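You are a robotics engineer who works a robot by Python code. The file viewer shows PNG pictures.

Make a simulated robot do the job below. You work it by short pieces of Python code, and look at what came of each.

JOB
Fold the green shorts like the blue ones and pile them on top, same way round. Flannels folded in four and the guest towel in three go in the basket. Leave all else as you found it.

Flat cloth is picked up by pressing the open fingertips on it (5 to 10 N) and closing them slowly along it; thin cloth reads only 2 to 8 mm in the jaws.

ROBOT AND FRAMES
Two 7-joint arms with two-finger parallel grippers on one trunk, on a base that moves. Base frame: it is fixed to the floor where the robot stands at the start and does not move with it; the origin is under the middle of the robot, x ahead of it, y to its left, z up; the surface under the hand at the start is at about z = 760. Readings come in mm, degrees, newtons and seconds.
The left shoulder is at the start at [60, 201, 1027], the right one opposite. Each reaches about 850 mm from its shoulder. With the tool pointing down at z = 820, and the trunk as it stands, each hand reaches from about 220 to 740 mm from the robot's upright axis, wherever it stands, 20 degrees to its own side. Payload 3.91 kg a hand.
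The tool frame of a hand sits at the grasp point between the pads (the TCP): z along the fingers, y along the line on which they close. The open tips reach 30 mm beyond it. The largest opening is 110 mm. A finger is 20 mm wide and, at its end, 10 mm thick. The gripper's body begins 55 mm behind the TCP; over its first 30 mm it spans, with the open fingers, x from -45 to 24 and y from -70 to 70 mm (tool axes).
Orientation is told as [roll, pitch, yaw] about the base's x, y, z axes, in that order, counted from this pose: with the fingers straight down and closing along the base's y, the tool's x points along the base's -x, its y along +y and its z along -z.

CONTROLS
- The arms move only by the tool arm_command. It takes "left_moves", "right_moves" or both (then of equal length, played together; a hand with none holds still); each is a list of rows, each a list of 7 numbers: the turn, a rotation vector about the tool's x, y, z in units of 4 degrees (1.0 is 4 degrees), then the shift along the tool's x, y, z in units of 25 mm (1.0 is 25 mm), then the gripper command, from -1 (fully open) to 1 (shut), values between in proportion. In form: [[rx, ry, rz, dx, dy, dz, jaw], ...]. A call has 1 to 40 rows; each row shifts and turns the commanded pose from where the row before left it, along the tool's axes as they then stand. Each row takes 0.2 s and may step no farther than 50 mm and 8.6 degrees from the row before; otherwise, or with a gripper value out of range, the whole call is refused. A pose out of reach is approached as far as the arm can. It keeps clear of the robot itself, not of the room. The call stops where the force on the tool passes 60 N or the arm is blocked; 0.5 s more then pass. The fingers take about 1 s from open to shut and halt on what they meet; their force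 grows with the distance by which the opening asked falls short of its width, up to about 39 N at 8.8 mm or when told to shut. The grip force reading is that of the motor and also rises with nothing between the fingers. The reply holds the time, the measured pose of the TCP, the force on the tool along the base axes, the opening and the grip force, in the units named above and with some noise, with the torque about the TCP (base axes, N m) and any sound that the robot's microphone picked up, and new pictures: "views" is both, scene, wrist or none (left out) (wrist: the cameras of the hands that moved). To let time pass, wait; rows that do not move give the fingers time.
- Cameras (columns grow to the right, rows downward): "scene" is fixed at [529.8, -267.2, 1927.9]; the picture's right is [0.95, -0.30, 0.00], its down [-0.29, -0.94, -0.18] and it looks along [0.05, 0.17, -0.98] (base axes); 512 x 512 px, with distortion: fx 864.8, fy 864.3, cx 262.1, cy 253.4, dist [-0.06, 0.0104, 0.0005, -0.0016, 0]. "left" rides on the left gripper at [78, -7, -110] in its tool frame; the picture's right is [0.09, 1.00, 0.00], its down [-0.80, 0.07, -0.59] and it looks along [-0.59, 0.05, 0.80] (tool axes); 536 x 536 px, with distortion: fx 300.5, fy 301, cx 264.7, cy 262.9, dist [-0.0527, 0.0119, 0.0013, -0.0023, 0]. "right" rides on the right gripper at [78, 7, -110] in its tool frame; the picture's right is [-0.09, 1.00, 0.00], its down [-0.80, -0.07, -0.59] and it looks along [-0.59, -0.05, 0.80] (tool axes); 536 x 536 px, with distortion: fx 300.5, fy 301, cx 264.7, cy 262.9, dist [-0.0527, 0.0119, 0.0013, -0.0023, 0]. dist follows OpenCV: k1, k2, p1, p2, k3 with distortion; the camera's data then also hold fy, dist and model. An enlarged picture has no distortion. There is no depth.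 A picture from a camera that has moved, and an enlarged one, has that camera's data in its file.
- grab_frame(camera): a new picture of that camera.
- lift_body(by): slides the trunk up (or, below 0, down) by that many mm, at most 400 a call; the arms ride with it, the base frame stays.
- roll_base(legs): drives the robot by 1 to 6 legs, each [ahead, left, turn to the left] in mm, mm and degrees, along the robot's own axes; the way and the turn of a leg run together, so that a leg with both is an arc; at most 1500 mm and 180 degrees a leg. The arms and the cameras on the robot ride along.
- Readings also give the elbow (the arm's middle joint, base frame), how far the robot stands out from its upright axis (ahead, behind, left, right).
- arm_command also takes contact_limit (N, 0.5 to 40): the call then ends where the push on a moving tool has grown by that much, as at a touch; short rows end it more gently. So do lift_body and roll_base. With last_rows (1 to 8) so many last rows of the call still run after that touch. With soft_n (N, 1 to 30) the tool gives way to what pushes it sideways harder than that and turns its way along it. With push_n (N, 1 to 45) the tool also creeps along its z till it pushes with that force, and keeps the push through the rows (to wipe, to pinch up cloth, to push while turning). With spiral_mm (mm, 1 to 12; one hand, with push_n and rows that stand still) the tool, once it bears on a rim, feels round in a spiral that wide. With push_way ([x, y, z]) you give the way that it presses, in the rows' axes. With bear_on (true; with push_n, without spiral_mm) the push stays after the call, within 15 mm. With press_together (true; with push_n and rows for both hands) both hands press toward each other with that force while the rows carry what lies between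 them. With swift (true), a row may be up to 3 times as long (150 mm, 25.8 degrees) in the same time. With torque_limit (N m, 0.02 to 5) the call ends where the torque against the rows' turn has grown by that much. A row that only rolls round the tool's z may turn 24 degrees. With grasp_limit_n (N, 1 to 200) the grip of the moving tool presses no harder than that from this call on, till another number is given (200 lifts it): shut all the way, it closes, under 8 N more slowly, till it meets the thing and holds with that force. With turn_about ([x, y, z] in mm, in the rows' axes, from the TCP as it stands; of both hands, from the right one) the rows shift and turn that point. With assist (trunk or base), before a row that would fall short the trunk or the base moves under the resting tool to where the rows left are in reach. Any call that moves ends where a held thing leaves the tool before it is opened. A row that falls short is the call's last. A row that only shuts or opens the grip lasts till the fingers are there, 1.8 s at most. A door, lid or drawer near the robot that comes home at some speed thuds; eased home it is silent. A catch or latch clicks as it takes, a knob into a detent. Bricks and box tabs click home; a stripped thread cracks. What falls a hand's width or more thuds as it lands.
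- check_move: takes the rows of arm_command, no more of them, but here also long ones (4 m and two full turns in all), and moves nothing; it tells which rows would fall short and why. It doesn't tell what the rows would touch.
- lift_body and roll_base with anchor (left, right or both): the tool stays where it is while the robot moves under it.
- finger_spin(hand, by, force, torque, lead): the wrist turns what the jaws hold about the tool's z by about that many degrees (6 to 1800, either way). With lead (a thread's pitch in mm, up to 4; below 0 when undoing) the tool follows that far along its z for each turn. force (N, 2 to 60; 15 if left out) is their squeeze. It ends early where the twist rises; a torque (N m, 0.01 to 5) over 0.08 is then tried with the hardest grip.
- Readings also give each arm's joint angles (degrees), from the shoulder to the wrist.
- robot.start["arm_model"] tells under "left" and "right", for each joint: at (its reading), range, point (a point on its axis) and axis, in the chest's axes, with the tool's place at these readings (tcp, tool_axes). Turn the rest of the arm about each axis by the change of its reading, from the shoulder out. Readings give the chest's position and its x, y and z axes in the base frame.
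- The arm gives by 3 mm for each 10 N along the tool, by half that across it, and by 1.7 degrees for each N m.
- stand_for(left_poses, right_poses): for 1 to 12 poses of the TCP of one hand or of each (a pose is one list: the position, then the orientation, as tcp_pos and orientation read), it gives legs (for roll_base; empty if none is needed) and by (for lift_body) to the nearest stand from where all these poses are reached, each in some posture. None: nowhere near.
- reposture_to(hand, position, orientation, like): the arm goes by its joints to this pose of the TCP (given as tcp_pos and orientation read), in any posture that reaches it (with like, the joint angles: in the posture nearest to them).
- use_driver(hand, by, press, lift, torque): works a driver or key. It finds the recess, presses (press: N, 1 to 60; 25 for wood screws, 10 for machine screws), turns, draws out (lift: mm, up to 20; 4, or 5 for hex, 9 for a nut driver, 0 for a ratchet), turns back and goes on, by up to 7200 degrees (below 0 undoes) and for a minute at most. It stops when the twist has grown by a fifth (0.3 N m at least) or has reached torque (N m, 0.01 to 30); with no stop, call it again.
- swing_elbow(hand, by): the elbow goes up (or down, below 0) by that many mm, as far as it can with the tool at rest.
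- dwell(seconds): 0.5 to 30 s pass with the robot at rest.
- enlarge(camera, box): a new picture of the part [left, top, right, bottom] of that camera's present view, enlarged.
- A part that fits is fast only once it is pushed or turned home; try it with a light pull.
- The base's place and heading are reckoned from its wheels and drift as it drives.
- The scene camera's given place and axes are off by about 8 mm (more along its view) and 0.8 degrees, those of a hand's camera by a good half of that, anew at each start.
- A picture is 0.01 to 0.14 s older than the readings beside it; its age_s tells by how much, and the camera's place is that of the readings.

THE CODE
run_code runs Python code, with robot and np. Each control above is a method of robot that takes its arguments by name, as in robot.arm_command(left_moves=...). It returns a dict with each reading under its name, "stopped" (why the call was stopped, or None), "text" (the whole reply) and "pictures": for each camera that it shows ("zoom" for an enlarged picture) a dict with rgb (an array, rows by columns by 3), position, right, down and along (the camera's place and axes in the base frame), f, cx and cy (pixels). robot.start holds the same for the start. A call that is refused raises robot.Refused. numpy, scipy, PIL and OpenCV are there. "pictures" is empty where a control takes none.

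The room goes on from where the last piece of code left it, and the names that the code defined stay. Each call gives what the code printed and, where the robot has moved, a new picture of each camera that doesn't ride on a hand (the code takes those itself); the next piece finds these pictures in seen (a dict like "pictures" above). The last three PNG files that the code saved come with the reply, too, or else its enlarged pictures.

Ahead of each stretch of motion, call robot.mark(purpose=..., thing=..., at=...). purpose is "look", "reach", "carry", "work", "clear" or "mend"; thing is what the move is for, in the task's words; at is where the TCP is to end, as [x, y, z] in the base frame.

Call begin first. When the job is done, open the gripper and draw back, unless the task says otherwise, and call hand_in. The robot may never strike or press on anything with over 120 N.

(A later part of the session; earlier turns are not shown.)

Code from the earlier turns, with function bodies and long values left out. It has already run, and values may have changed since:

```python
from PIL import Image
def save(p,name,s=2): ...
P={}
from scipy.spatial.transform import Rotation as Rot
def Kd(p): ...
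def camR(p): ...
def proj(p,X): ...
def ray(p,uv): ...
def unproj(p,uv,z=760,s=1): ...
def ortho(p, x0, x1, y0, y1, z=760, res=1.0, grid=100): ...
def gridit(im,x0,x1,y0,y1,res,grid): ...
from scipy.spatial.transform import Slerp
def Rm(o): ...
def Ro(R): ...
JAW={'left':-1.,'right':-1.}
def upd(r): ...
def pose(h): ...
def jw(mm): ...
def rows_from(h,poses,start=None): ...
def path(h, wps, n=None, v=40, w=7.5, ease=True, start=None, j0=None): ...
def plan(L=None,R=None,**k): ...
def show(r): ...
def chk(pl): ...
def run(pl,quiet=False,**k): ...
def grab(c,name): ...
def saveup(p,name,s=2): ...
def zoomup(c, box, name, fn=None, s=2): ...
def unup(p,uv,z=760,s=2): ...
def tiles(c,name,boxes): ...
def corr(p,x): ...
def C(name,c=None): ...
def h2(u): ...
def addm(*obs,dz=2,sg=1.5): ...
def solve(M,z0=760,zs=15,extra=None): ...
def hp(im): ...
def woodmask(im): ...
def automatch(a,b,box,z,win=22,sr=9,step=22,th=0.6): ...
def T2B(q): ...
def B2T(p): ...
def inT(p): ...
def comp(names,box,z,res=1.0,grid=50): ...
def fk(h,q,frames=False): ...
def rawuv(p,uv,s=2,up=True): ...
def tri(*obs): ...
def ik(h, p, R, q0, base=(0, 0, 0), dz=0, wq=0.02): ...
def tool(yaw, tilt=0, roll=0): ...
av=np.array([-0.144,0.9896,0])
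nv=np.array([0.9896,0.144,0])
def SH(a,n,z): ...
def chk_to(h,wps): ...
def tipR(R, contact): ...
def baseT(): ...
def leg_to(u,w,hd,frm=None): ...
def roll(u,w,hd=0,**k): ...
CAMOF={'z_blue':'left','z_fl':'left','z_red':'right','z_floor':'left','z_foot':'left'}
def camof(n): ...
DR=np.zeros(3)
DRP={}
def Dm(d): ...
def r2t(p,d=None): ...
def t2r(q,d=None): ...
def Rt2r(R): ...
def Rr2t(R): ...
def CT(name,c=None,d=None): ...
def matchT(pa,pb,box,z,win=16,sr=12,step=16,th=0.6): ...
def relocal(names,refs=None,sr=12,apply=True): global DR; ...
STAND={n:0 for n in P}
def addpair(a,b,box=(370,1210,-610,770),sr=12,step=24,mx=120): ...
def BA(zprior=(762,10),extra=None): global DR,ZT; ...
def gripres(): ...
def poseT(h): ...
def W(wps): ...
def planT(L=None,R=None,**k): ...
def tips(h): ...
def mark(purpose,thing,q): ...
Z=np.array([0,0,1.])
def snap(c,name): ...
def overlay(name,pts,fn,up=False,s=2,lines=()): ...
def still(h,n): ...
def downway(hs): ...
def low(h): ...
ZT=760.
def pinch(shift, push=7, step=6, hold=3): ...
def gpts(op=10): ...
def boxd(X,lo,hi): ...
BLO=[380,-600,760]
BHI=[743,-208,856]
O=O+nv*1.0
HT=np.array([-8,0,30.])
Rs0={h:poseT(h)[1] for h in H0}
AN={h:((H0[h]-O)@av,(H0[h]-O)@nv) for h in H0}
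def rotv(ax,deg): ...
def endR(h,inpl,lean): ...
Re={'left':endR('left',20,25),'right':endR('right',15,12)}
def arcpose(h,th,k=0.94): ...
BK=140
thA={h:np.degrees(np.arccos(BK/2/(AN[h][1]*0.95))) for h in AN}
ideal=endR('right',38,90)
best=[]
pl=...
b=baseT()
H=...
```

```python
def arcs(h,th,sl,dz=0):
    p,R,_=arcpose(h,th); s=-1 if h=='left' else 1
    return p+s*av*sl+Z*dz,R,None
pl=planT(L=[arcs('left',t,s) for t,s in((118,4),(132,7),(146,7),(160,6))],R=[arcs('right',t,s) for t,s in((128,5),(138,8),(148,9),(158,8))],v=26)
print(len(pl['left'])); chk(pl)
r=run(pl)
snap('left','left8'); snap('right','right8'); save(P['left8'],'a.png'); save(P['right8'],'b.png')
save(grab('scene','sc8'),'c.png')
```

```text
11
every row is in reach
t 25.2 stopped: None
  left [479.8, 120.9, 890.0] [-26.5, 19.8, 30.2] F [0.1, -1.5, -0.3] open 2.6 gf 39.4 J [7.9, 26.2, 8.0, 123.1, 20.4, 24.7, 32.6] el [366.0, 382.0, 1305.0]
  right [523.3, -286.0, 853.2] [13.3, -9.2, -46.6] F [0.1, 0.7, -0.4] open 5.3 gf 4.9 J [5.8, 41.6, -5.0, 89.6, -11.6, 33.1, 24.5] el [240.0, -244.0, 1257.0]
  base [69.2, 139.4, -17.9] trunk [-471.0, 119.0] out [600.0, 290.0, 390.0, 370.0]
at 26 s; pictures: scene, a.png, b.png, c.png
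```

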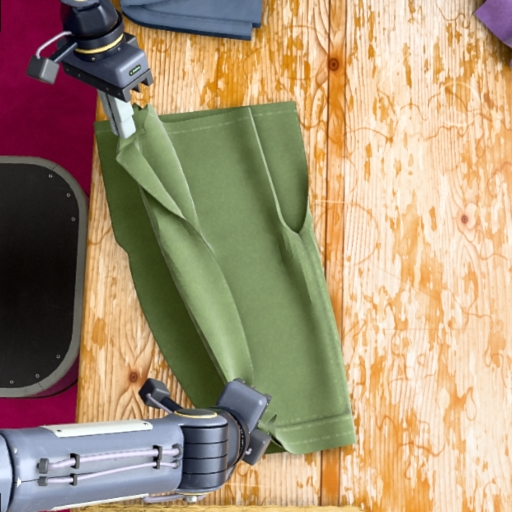

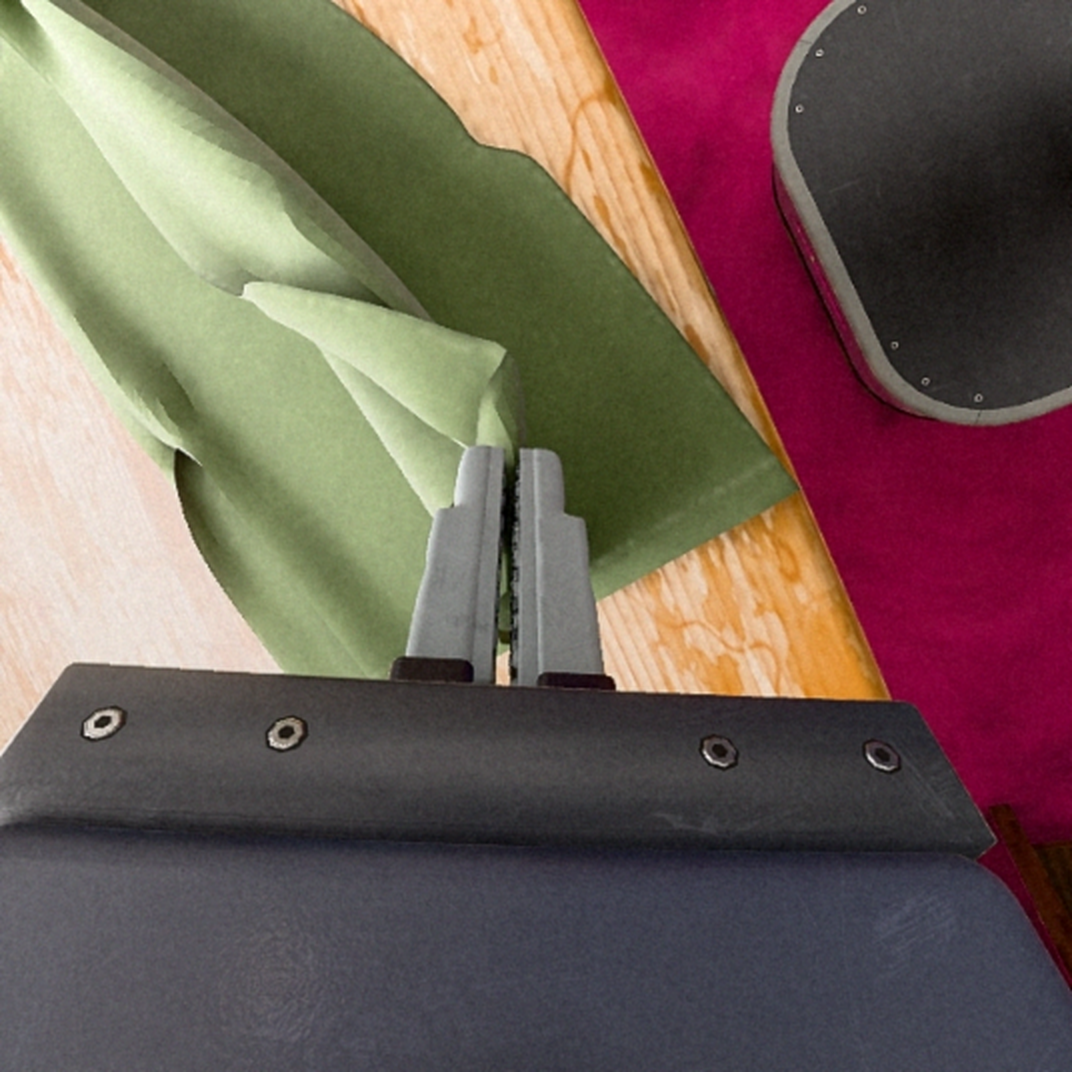

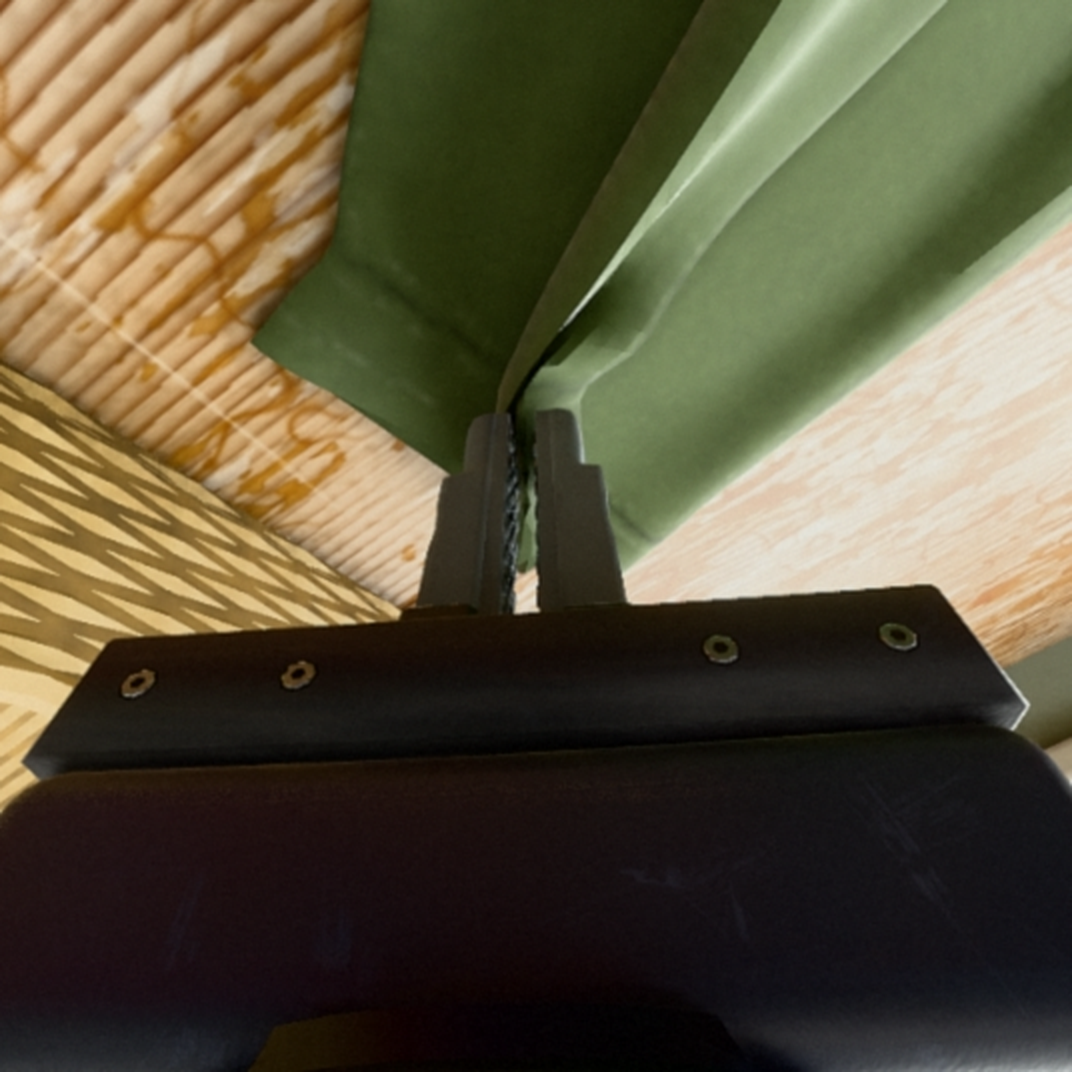

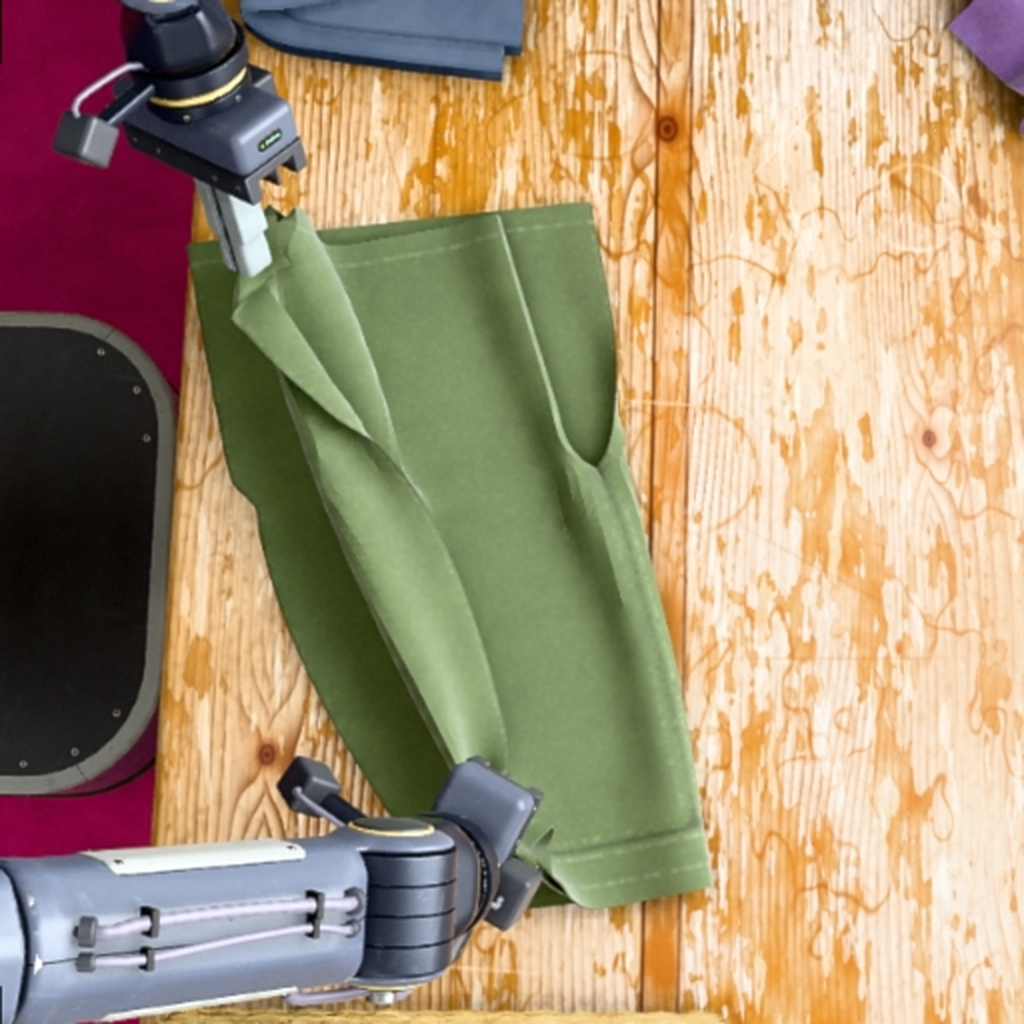

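```python
def hpose(h,n,z,f,da=0):
    Rr=Slerp([0,1],Rot.from_matrix([Rs0[h],Re[h]]))(f).as_matrix()
    return SH(AN[h][0]+da,n,ZT+z)-Rr@HT,Rr,None
pl=planT(L=[hpose('left',-185,180,0.88,-6),hpose('left',-95,245,0.8,-6),hpose('left',-25,258,0.75,-6)],R=[hpose('right',-115,85,0.88,8),hpose('right',-80,115,0.82,8),hpose('right',-45,128,0.78,8)],v=30)
print(len(pl['left'])); chk(pl)
mark('mend','green shorts: lay the top leg again',hpose('left',-25,258,0.75,-6)[0])
r=run(pl)
snap('left','left9'); snap('right','right9'); save(P['left9'],'a.png'); save(P['right9'],'b.png')
save(grab('scene','sc9'),'c.png')
```

```text
10
every row is in reach
t 29.0 stopped: None
  left [709.6, 79.9, 1045.0] [-25.6, 26.5, 47.3] F [-0.3, -1.1, -1.1] open 2.6 gf 38.7 J [-1.9, 39.6, -1.4, 63.7, 16.0, 63.8, 64.6] el [417.0, 323.0, 1275.0]
  right [616.1, -303.2, 915.6] [17.0, -1.1, -61.9] F [0.4, 0.9, -0.3] open 5.3 gf 5.1 J [3.2, 50.8, -5.0, 59.3, -3.4, 56.6, 37.0] el [283.0, -236.0, 1223.0]
  base [69.2, 139.4, -17.9] trunk [-471.0, 119.0] out [700.0, 290.0, 350.0, 350.0]
at 31 s; pictures: scene, a.png, b.png, c.png
```

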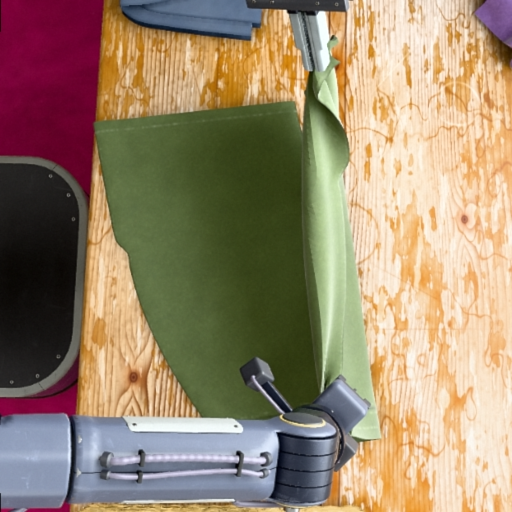

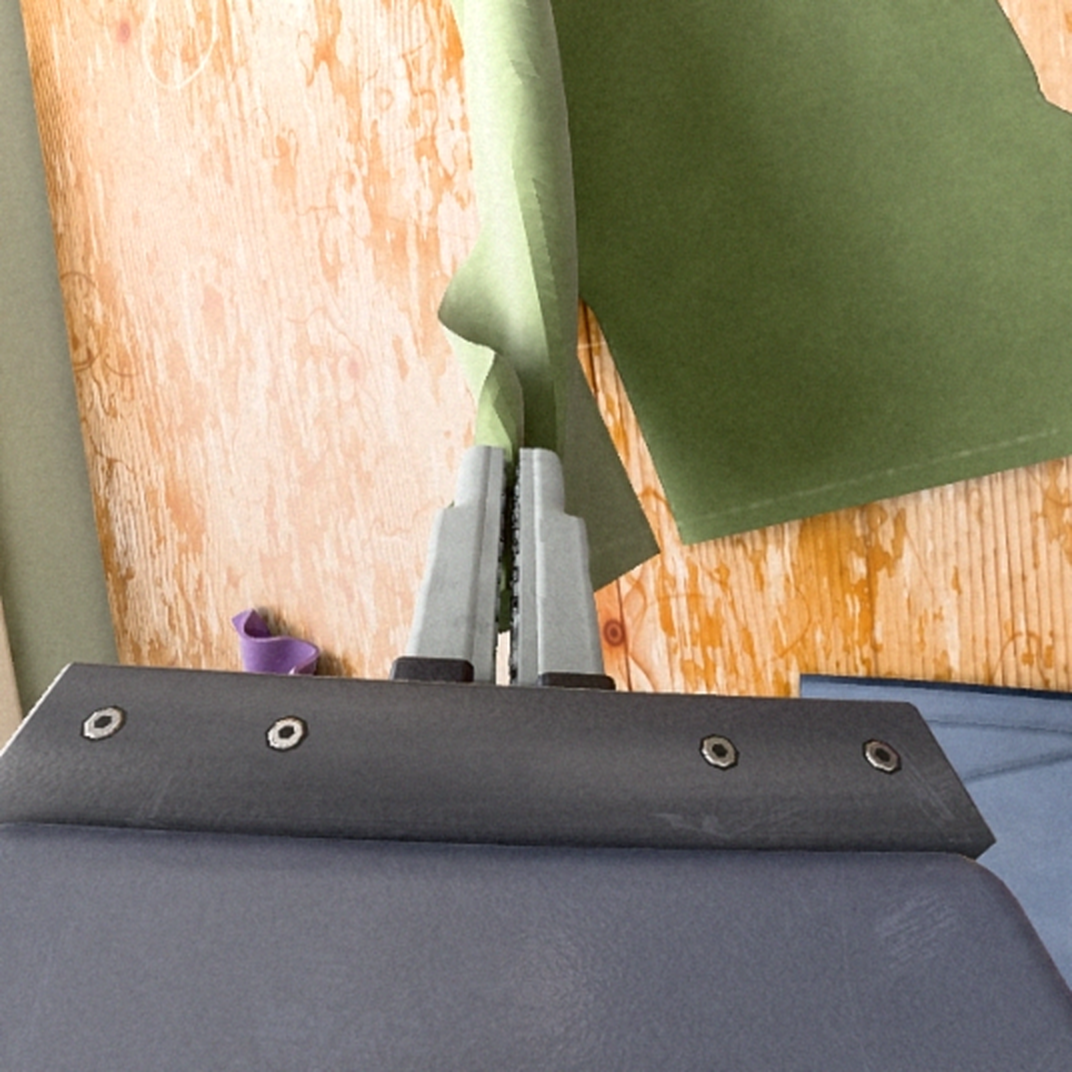

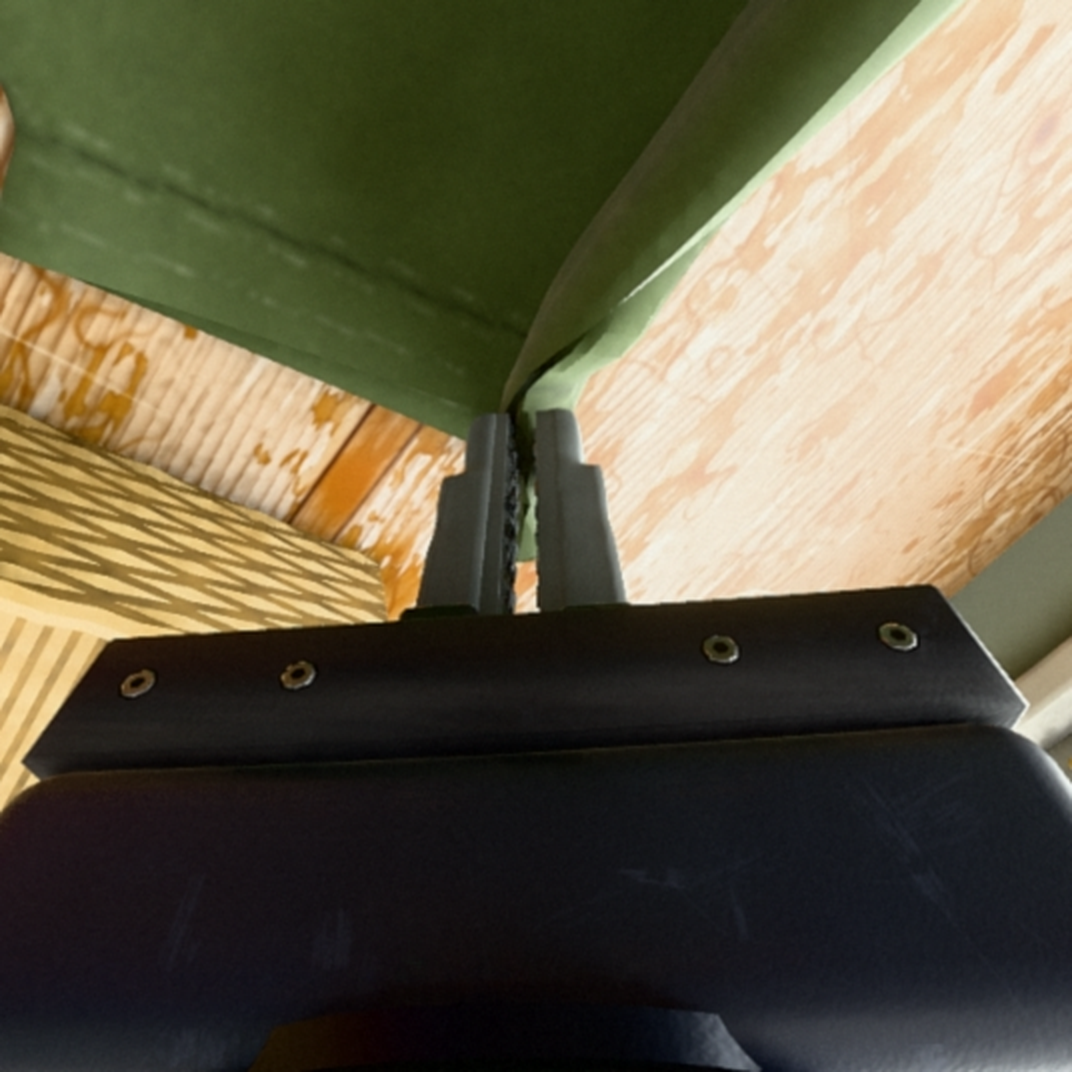

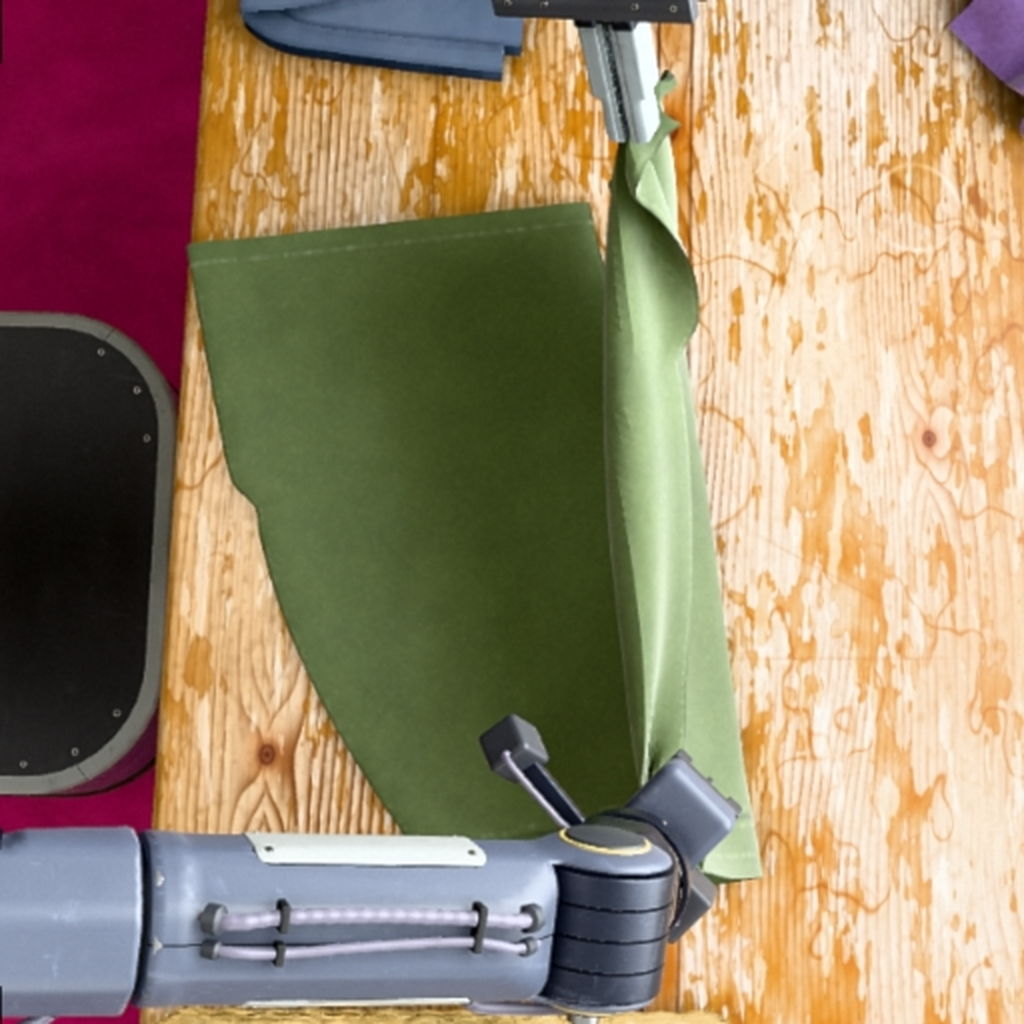

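```python
pl=planT(L=[hpose('left',-55,232,0.78,-6),hpose('left',-130,163,0.85,-6),hpose('left',-205,92,0.93,-5),hpose('left',-277,22,1.0,-3)],R=[hpose('right',-58,120,0.8,8),hpose('right',-92,92,0.87,8),hpose('right',-124,58,0.94,6),hpose('right',-150,22,1.0,3)],v=24)
print(len(pl['left'])); chk(pl)
mark('work','green shorts: fold leg on leg',hpose('left',-277,22,1.0,-3)[0])
r=run(pl)
snap('left','left10'); snap('right','right10'); save(P['left10'],'a.png'); save(P['right10'],'b.png')
save(grab('scene','sc10'),'c.png')
```

```text
15
every row is in reach
t 34.1 stopped: None
  left [460.3, 128.2, 812.0] [-26.1, 18.2, 26.4] F [0.4, -1.3, -0.2] open 2.6 gf 38.6 J [16.6, 39.1, 12.4, 126.0, 19.2, 11.3, 21.7] el [427.0, 387.0, 1253.0]
  right [508.5, -288.4, 808.8] [11.4, -12.0, -40.8] F [0.0, 0.6, 0.0] open 5.3 gf 5.6 J [7.5, 44.9, -6.1, 93.6, -14.0, 24.3, 19.5] el [252.0, -251.0, 1242.0]
  base [69.2, 139.4, -17.9] trunk [-471.0, 119.0] out [580.0, 290.0, 420.0, 380.0]
at 34 s; pictures: scene, a.png, b.png, c.png
```

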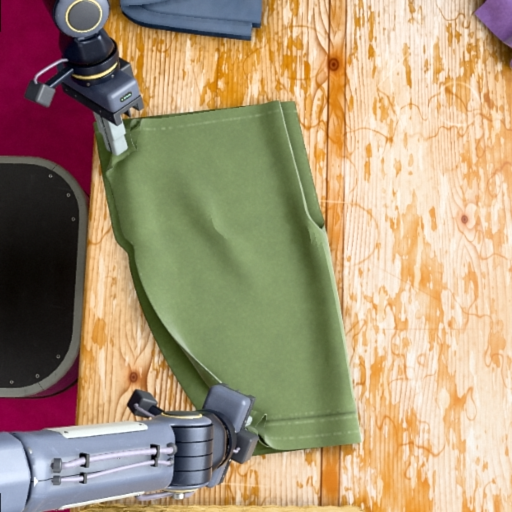

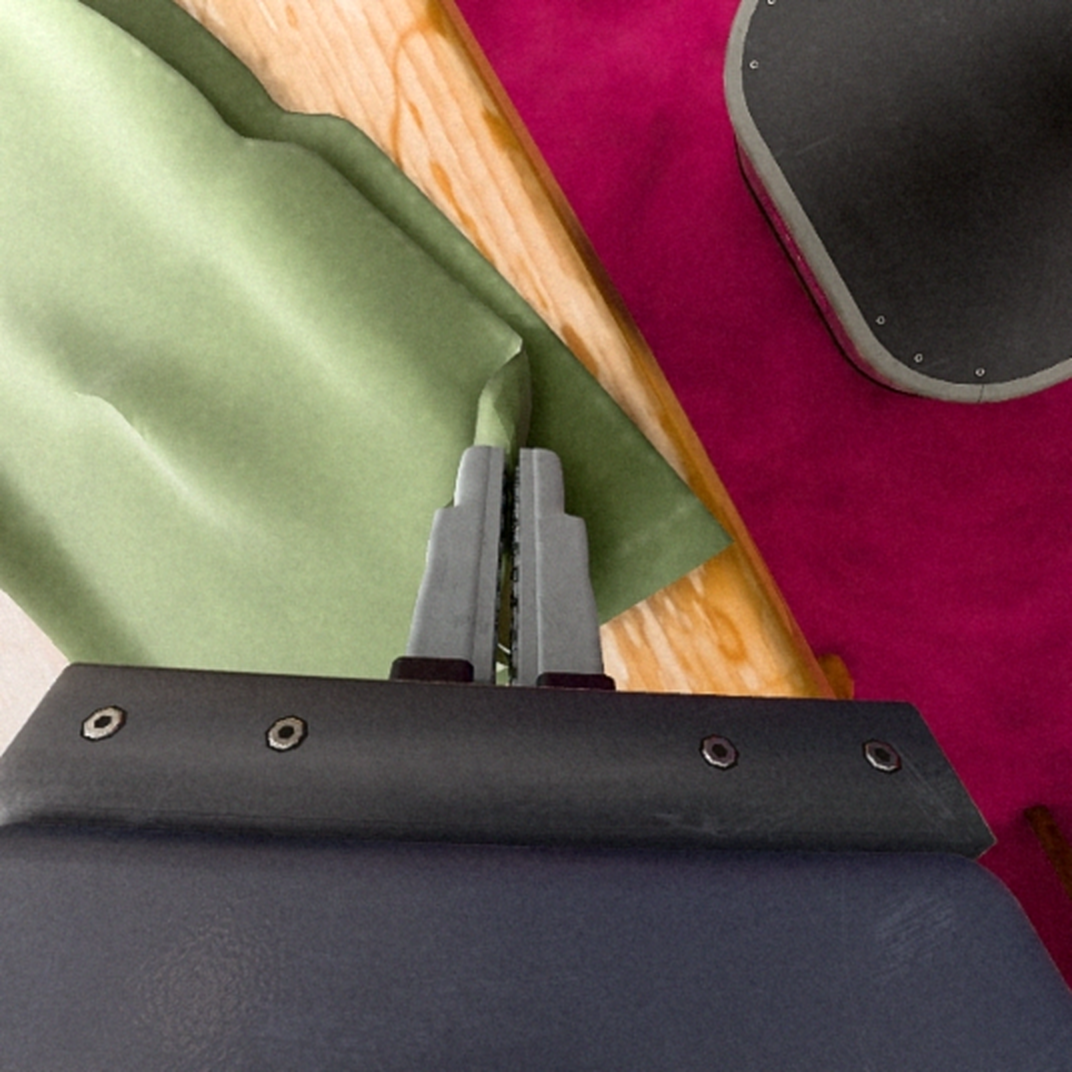

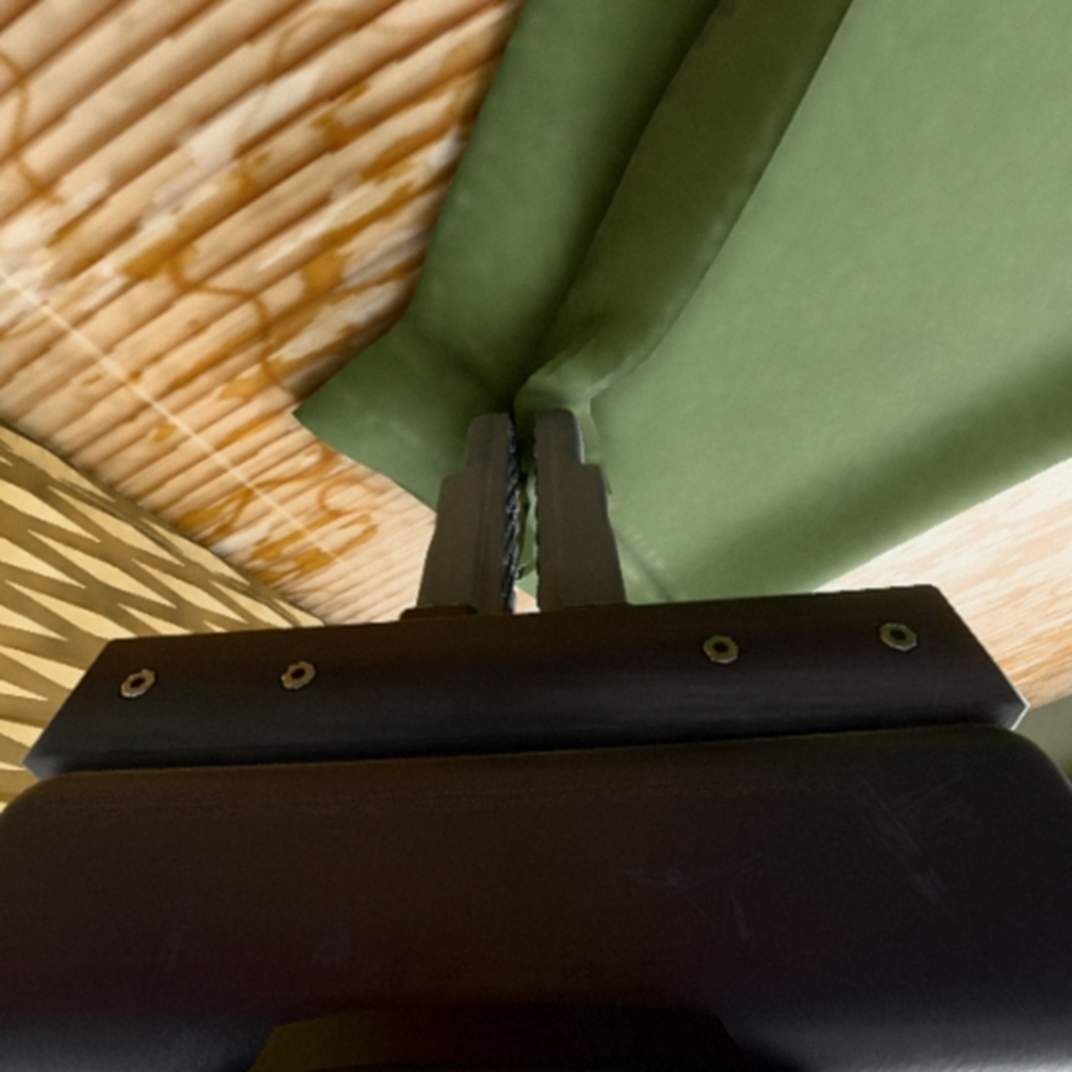

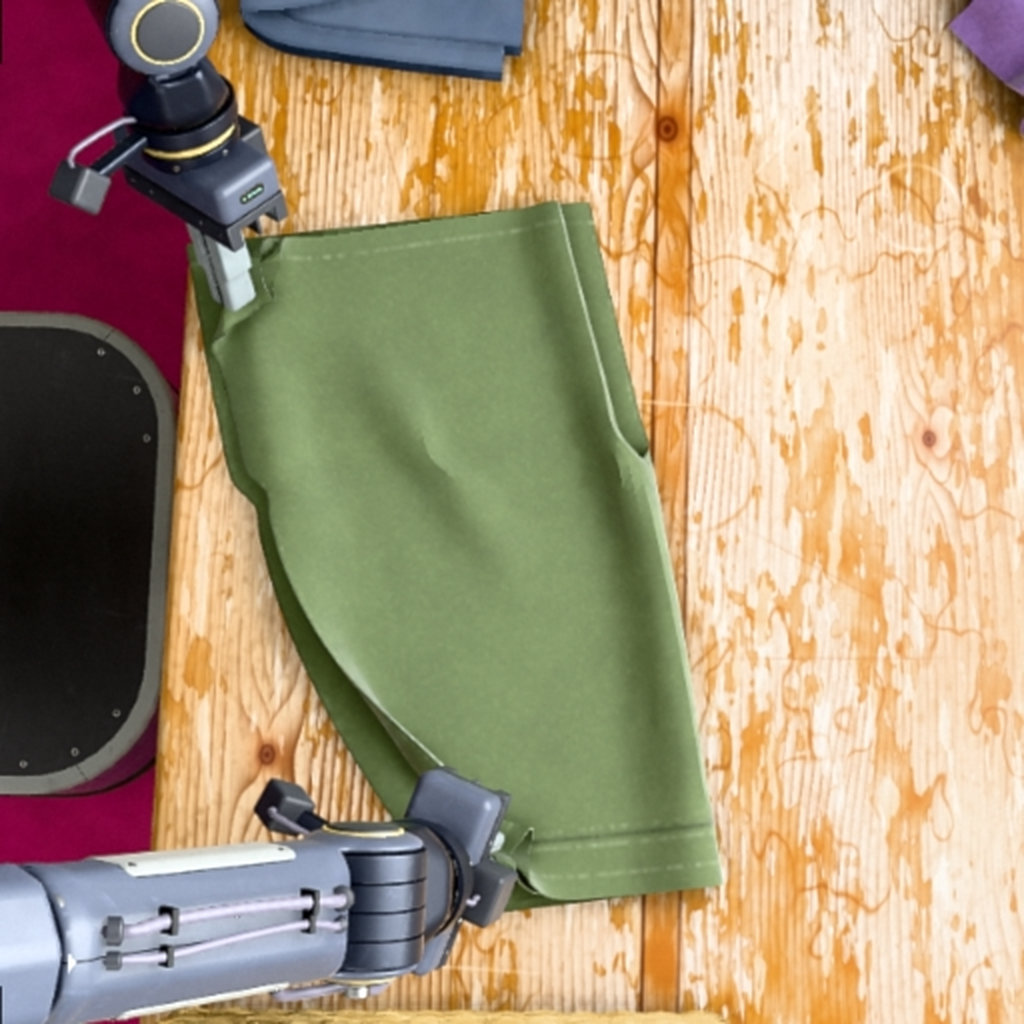

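```python
ceL=(av-nv)/np.sqrt(2); ceR=(-av-nv)/np.sqrt(2)
aL=hpose('left',-286,17,1.0,-1)[0]; aR=hpose('right',-155,19,1.0,3)[0]
RV=tool(8.3); AF=276
hovL=SH(AF,-44,ZT+30+75); hovR=SH(AF,-250,ZT+30+75)
def seg(*pls):
    return {h:sum((p[h] for p in pls),[]) for h in pls[0]}
def chain(*steps):
    # steps: (L wps, R wps, kwargs) in the table frame, one after another
    out={}; st={h:(pose(h),JAW[h]) for h in('left','right')}
    for L,R,k in steps:
        ws={h:W(w) for h,w in(('left',L),('right',R)) if w}; k=dict(k); n=k.pop('n',None)
        if n is None: n=max(len(path(h,w,start=st[h][0],j0=st[h][1],**k)) for h,w in ws.items())
        for h,w in ws.items():
            ps=path(h,w,n=n,start=st[h][0],j0=st[h][1],**k); out.setdefault(h,[]).extend(ps); st[h]=((ps[-1][0],ps[-1][1]),ps[-1][2])
    return out
def clear(pl,box=(BLO,BHI)):
    for h,ps in pl.items():
        X=[r2t(p)+gpts((1-j)*55)@Rr2t(R).T for p,R,j in ps]
        print(h,len(ps),'rows; basket',round(min(boxd(x,*box) for x in X)),'min z',round(min(x[:,2].min() for x in X),1))
    if len(pl)==2:
        print('hands apart',round(min(np.linalg.norm((a[0]+gpts((1-a[2])*55)@a[1].T)[:,None]-(b[0]+gpts((1-b[2])*55)@b[1].T)[None],axis=2).min() for a,b in zip(pl['left'],pl['right']))))
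pl=chain(([(aL,Re['left'],1)],[(aR,Re['right'],1)],dict(n=2)),
         ([(aL+ceL*4,None,jw(34))],[(aR-nv*4,None,jw(34))],dict(n=3,ease=False)),
         ([(aL+ceL*26+Z*14,None,jw(36)),(aL+ceL*36+Z*60,None,jw(45)),(hovL+Z*20+av*60,tool(20,0,-8),jw(55)),(hovL,RV,jw(62))],
          [(aR-nv*24+Z*16,None,jw(36)),(aR-nv*42+Z*60+av*10,None,jw(45)),(hovR+Z*10-av*70,tool(0,3,3),jw(55)),(hovR,RV,jw(62))],dict(v=30)))
clear(pl); chk(pl)
```

```text
left 24 rows; basket 292 min z 766.7
right 24 rows; basket 19 min z 772.1
hands apart 50
every row is in reach
at 34 s; pictures: scene
```

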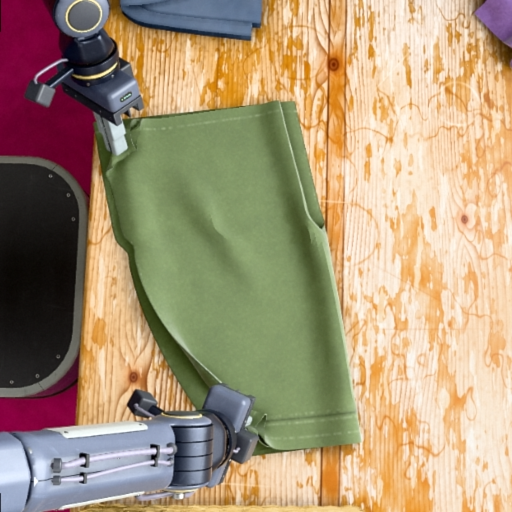

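```python
pl=chain(([(aL,Re['left'],1)],[(aR,Re['right'],1)],dict(n=2)),
         ([(aL+ceL*4,None,jw(34))],[(aR-nv*4,None,jw(34))],dict(n=3,ease=False)),
         ([(aL+ceL*26+Z*14,None,jw(36)),(aL+ceL*36+Z*75,None,jw(45))],
          [(aR-nv*24+Z*16,None,jw(36)),(aR-nv*45+Z*75+av*10,None,jw(45))],dict(v=18)))
clear(pl)
mark('clear','green shorts',aL+ceL*36+Z*75)
r=run(pl)
snap('left','left11'); snap('right','right11'); save(P['left11'],'a.png'); save(P['right11'],'b.png')
save(grab('scene','sc11'),'c.png')
```

```text
left 11 rows; basket 442 min z 766.7
right 11 rows; basket 19 min z 772.1
hands apart 310
t 36.9 stopped: None
  left [433.6, 160.2, 880.2] [-26.3, 18.0, 26.1] F [0.3, 0.0, -0.4] open 45.4 gf 0.0 J [17.4, 21.3, 12.7, 132.9, 18.6, 21.8, 24.6] el [343.0, 410.0, 1311.0]
  right [461.4, -270.3, 880.8] [11.0, -12.1, -40.3] F [0.0, -0.2, 0.0] open 45.4 gf 0.0 J [3.3, 30.3, -7.7, 104.5, -14.8, 28.6, 20.8] el [189.0, -229.0, 1298.0]
  base [69.2, 139.4, -17.9] trunk [-471.0, 119.0] out [530.0, 290.0, 410.0, 370.0]
at 37 s; pictures: scene, a.png, b.png, c.png
```

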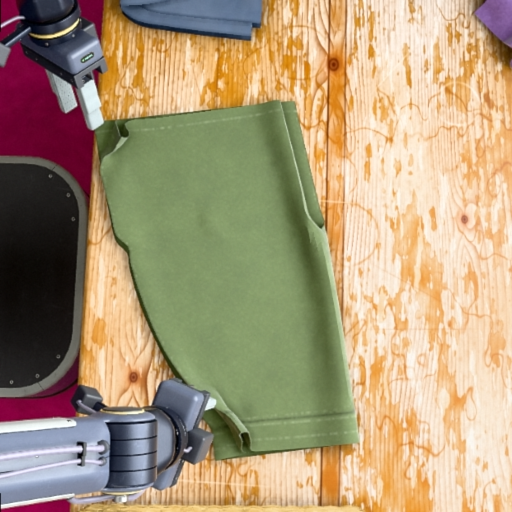

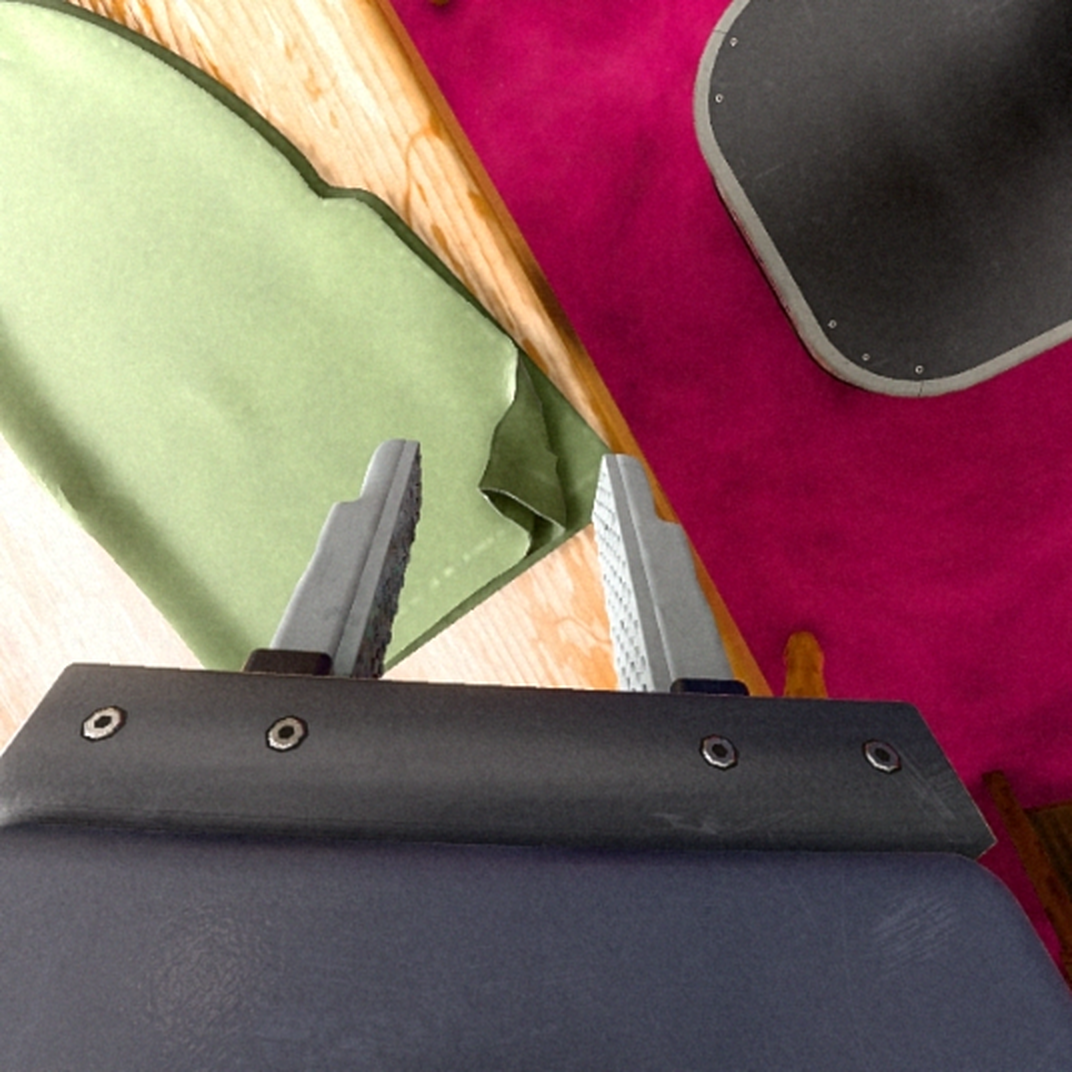

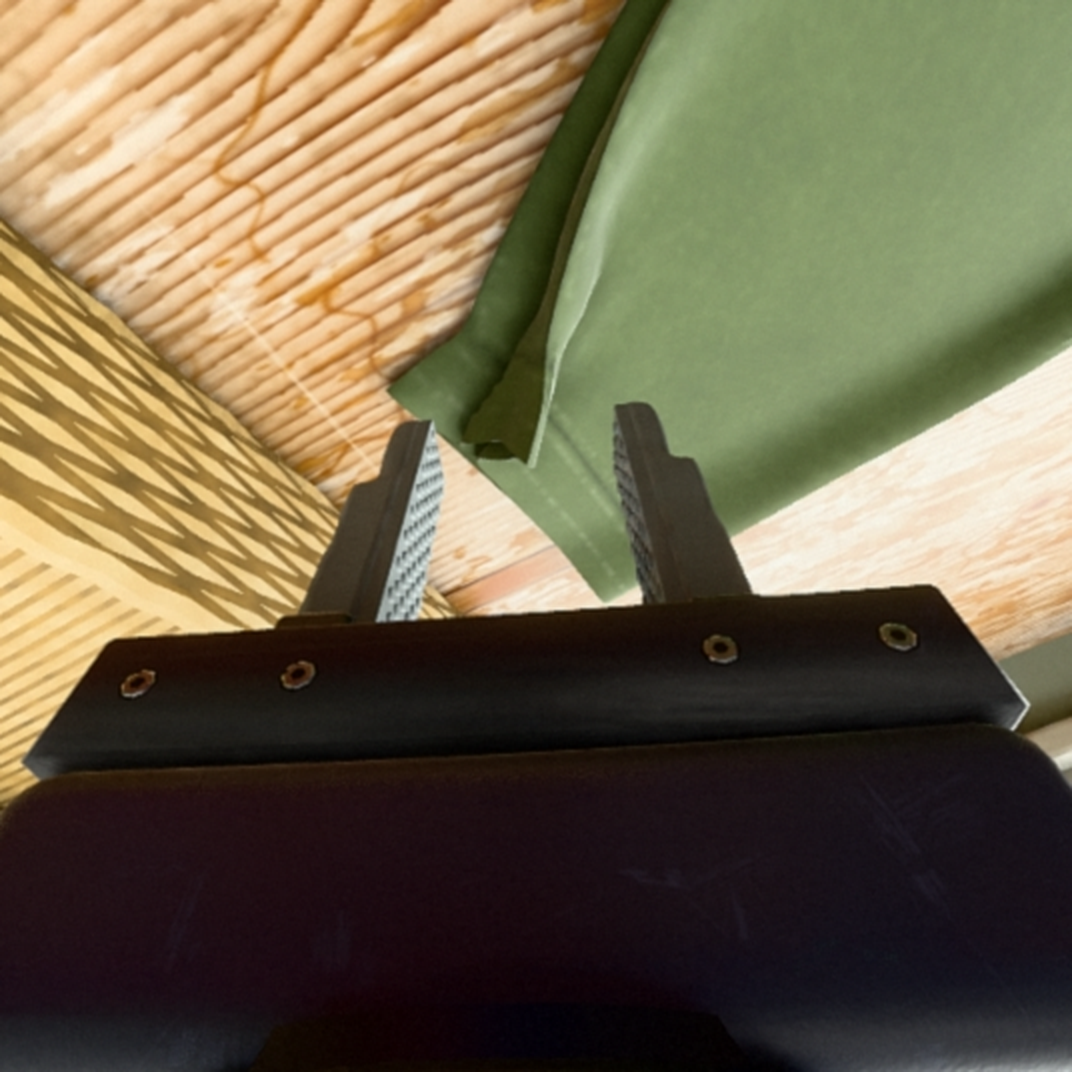

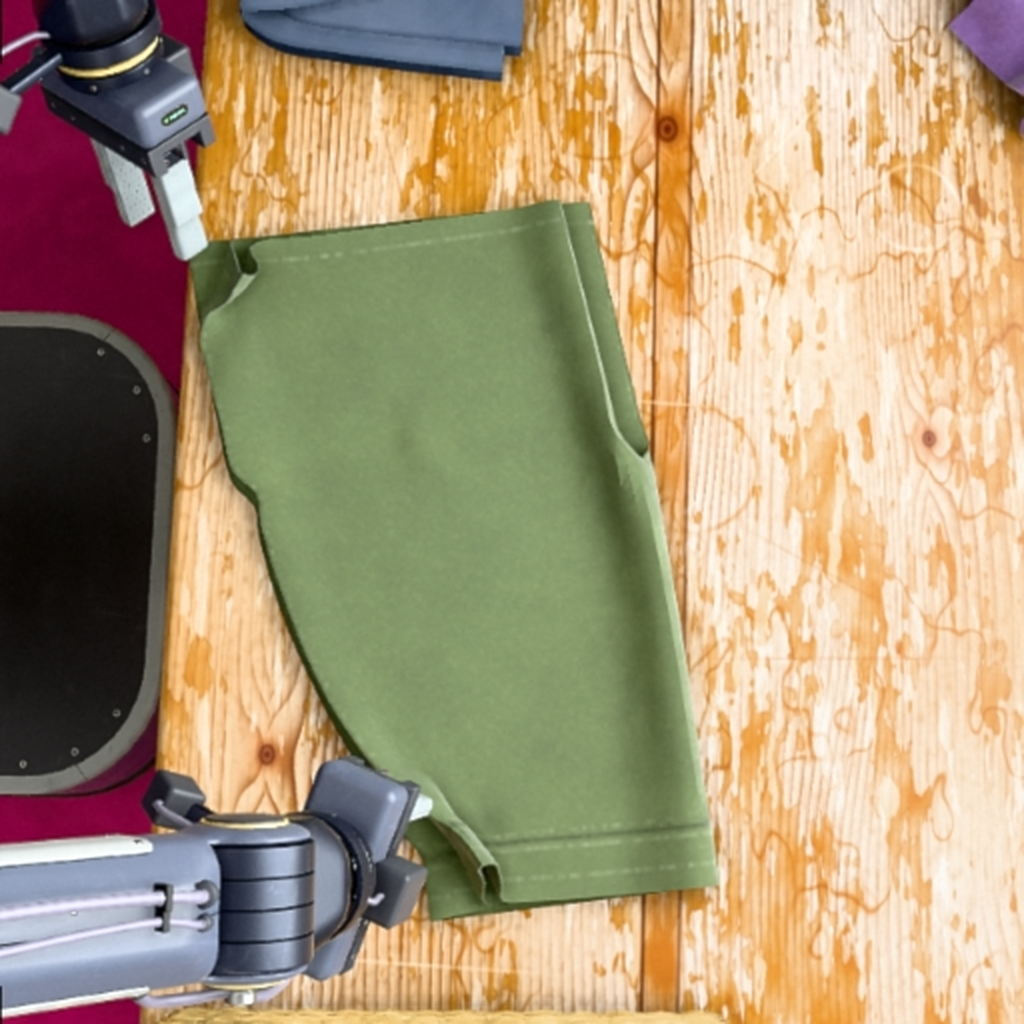

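```python
def zoom(c,box,name,fn=None,s=2,up=False):
    p=robot.enlarge(camera=c,box=[int(round(x)) for x in box])['pictures']['zoom']; P[name]=p; CAMOF[name]=c; DRP[name]=DR.copy()
    if fn: (saveup if up else save)(p,fn,s)
    return p
upd(robot.dwell(seconds=1.5))
zoom('left',[205,160,345,300],'zl12','a.png',1.5); zoom('right',[180,130,320,270],'zr12','b.png',1.5)
a=zoom('scene',[75,100,160,185],'zs12a'); b=zoom('scene',[190,385,275,470],'zs12b')
Image.fromarray(np.hstack([a['rgb'],b['rgb']])).save('c.png')
```

```text
at 38 s; pictures: scene, a.png, b.png, c.png
```

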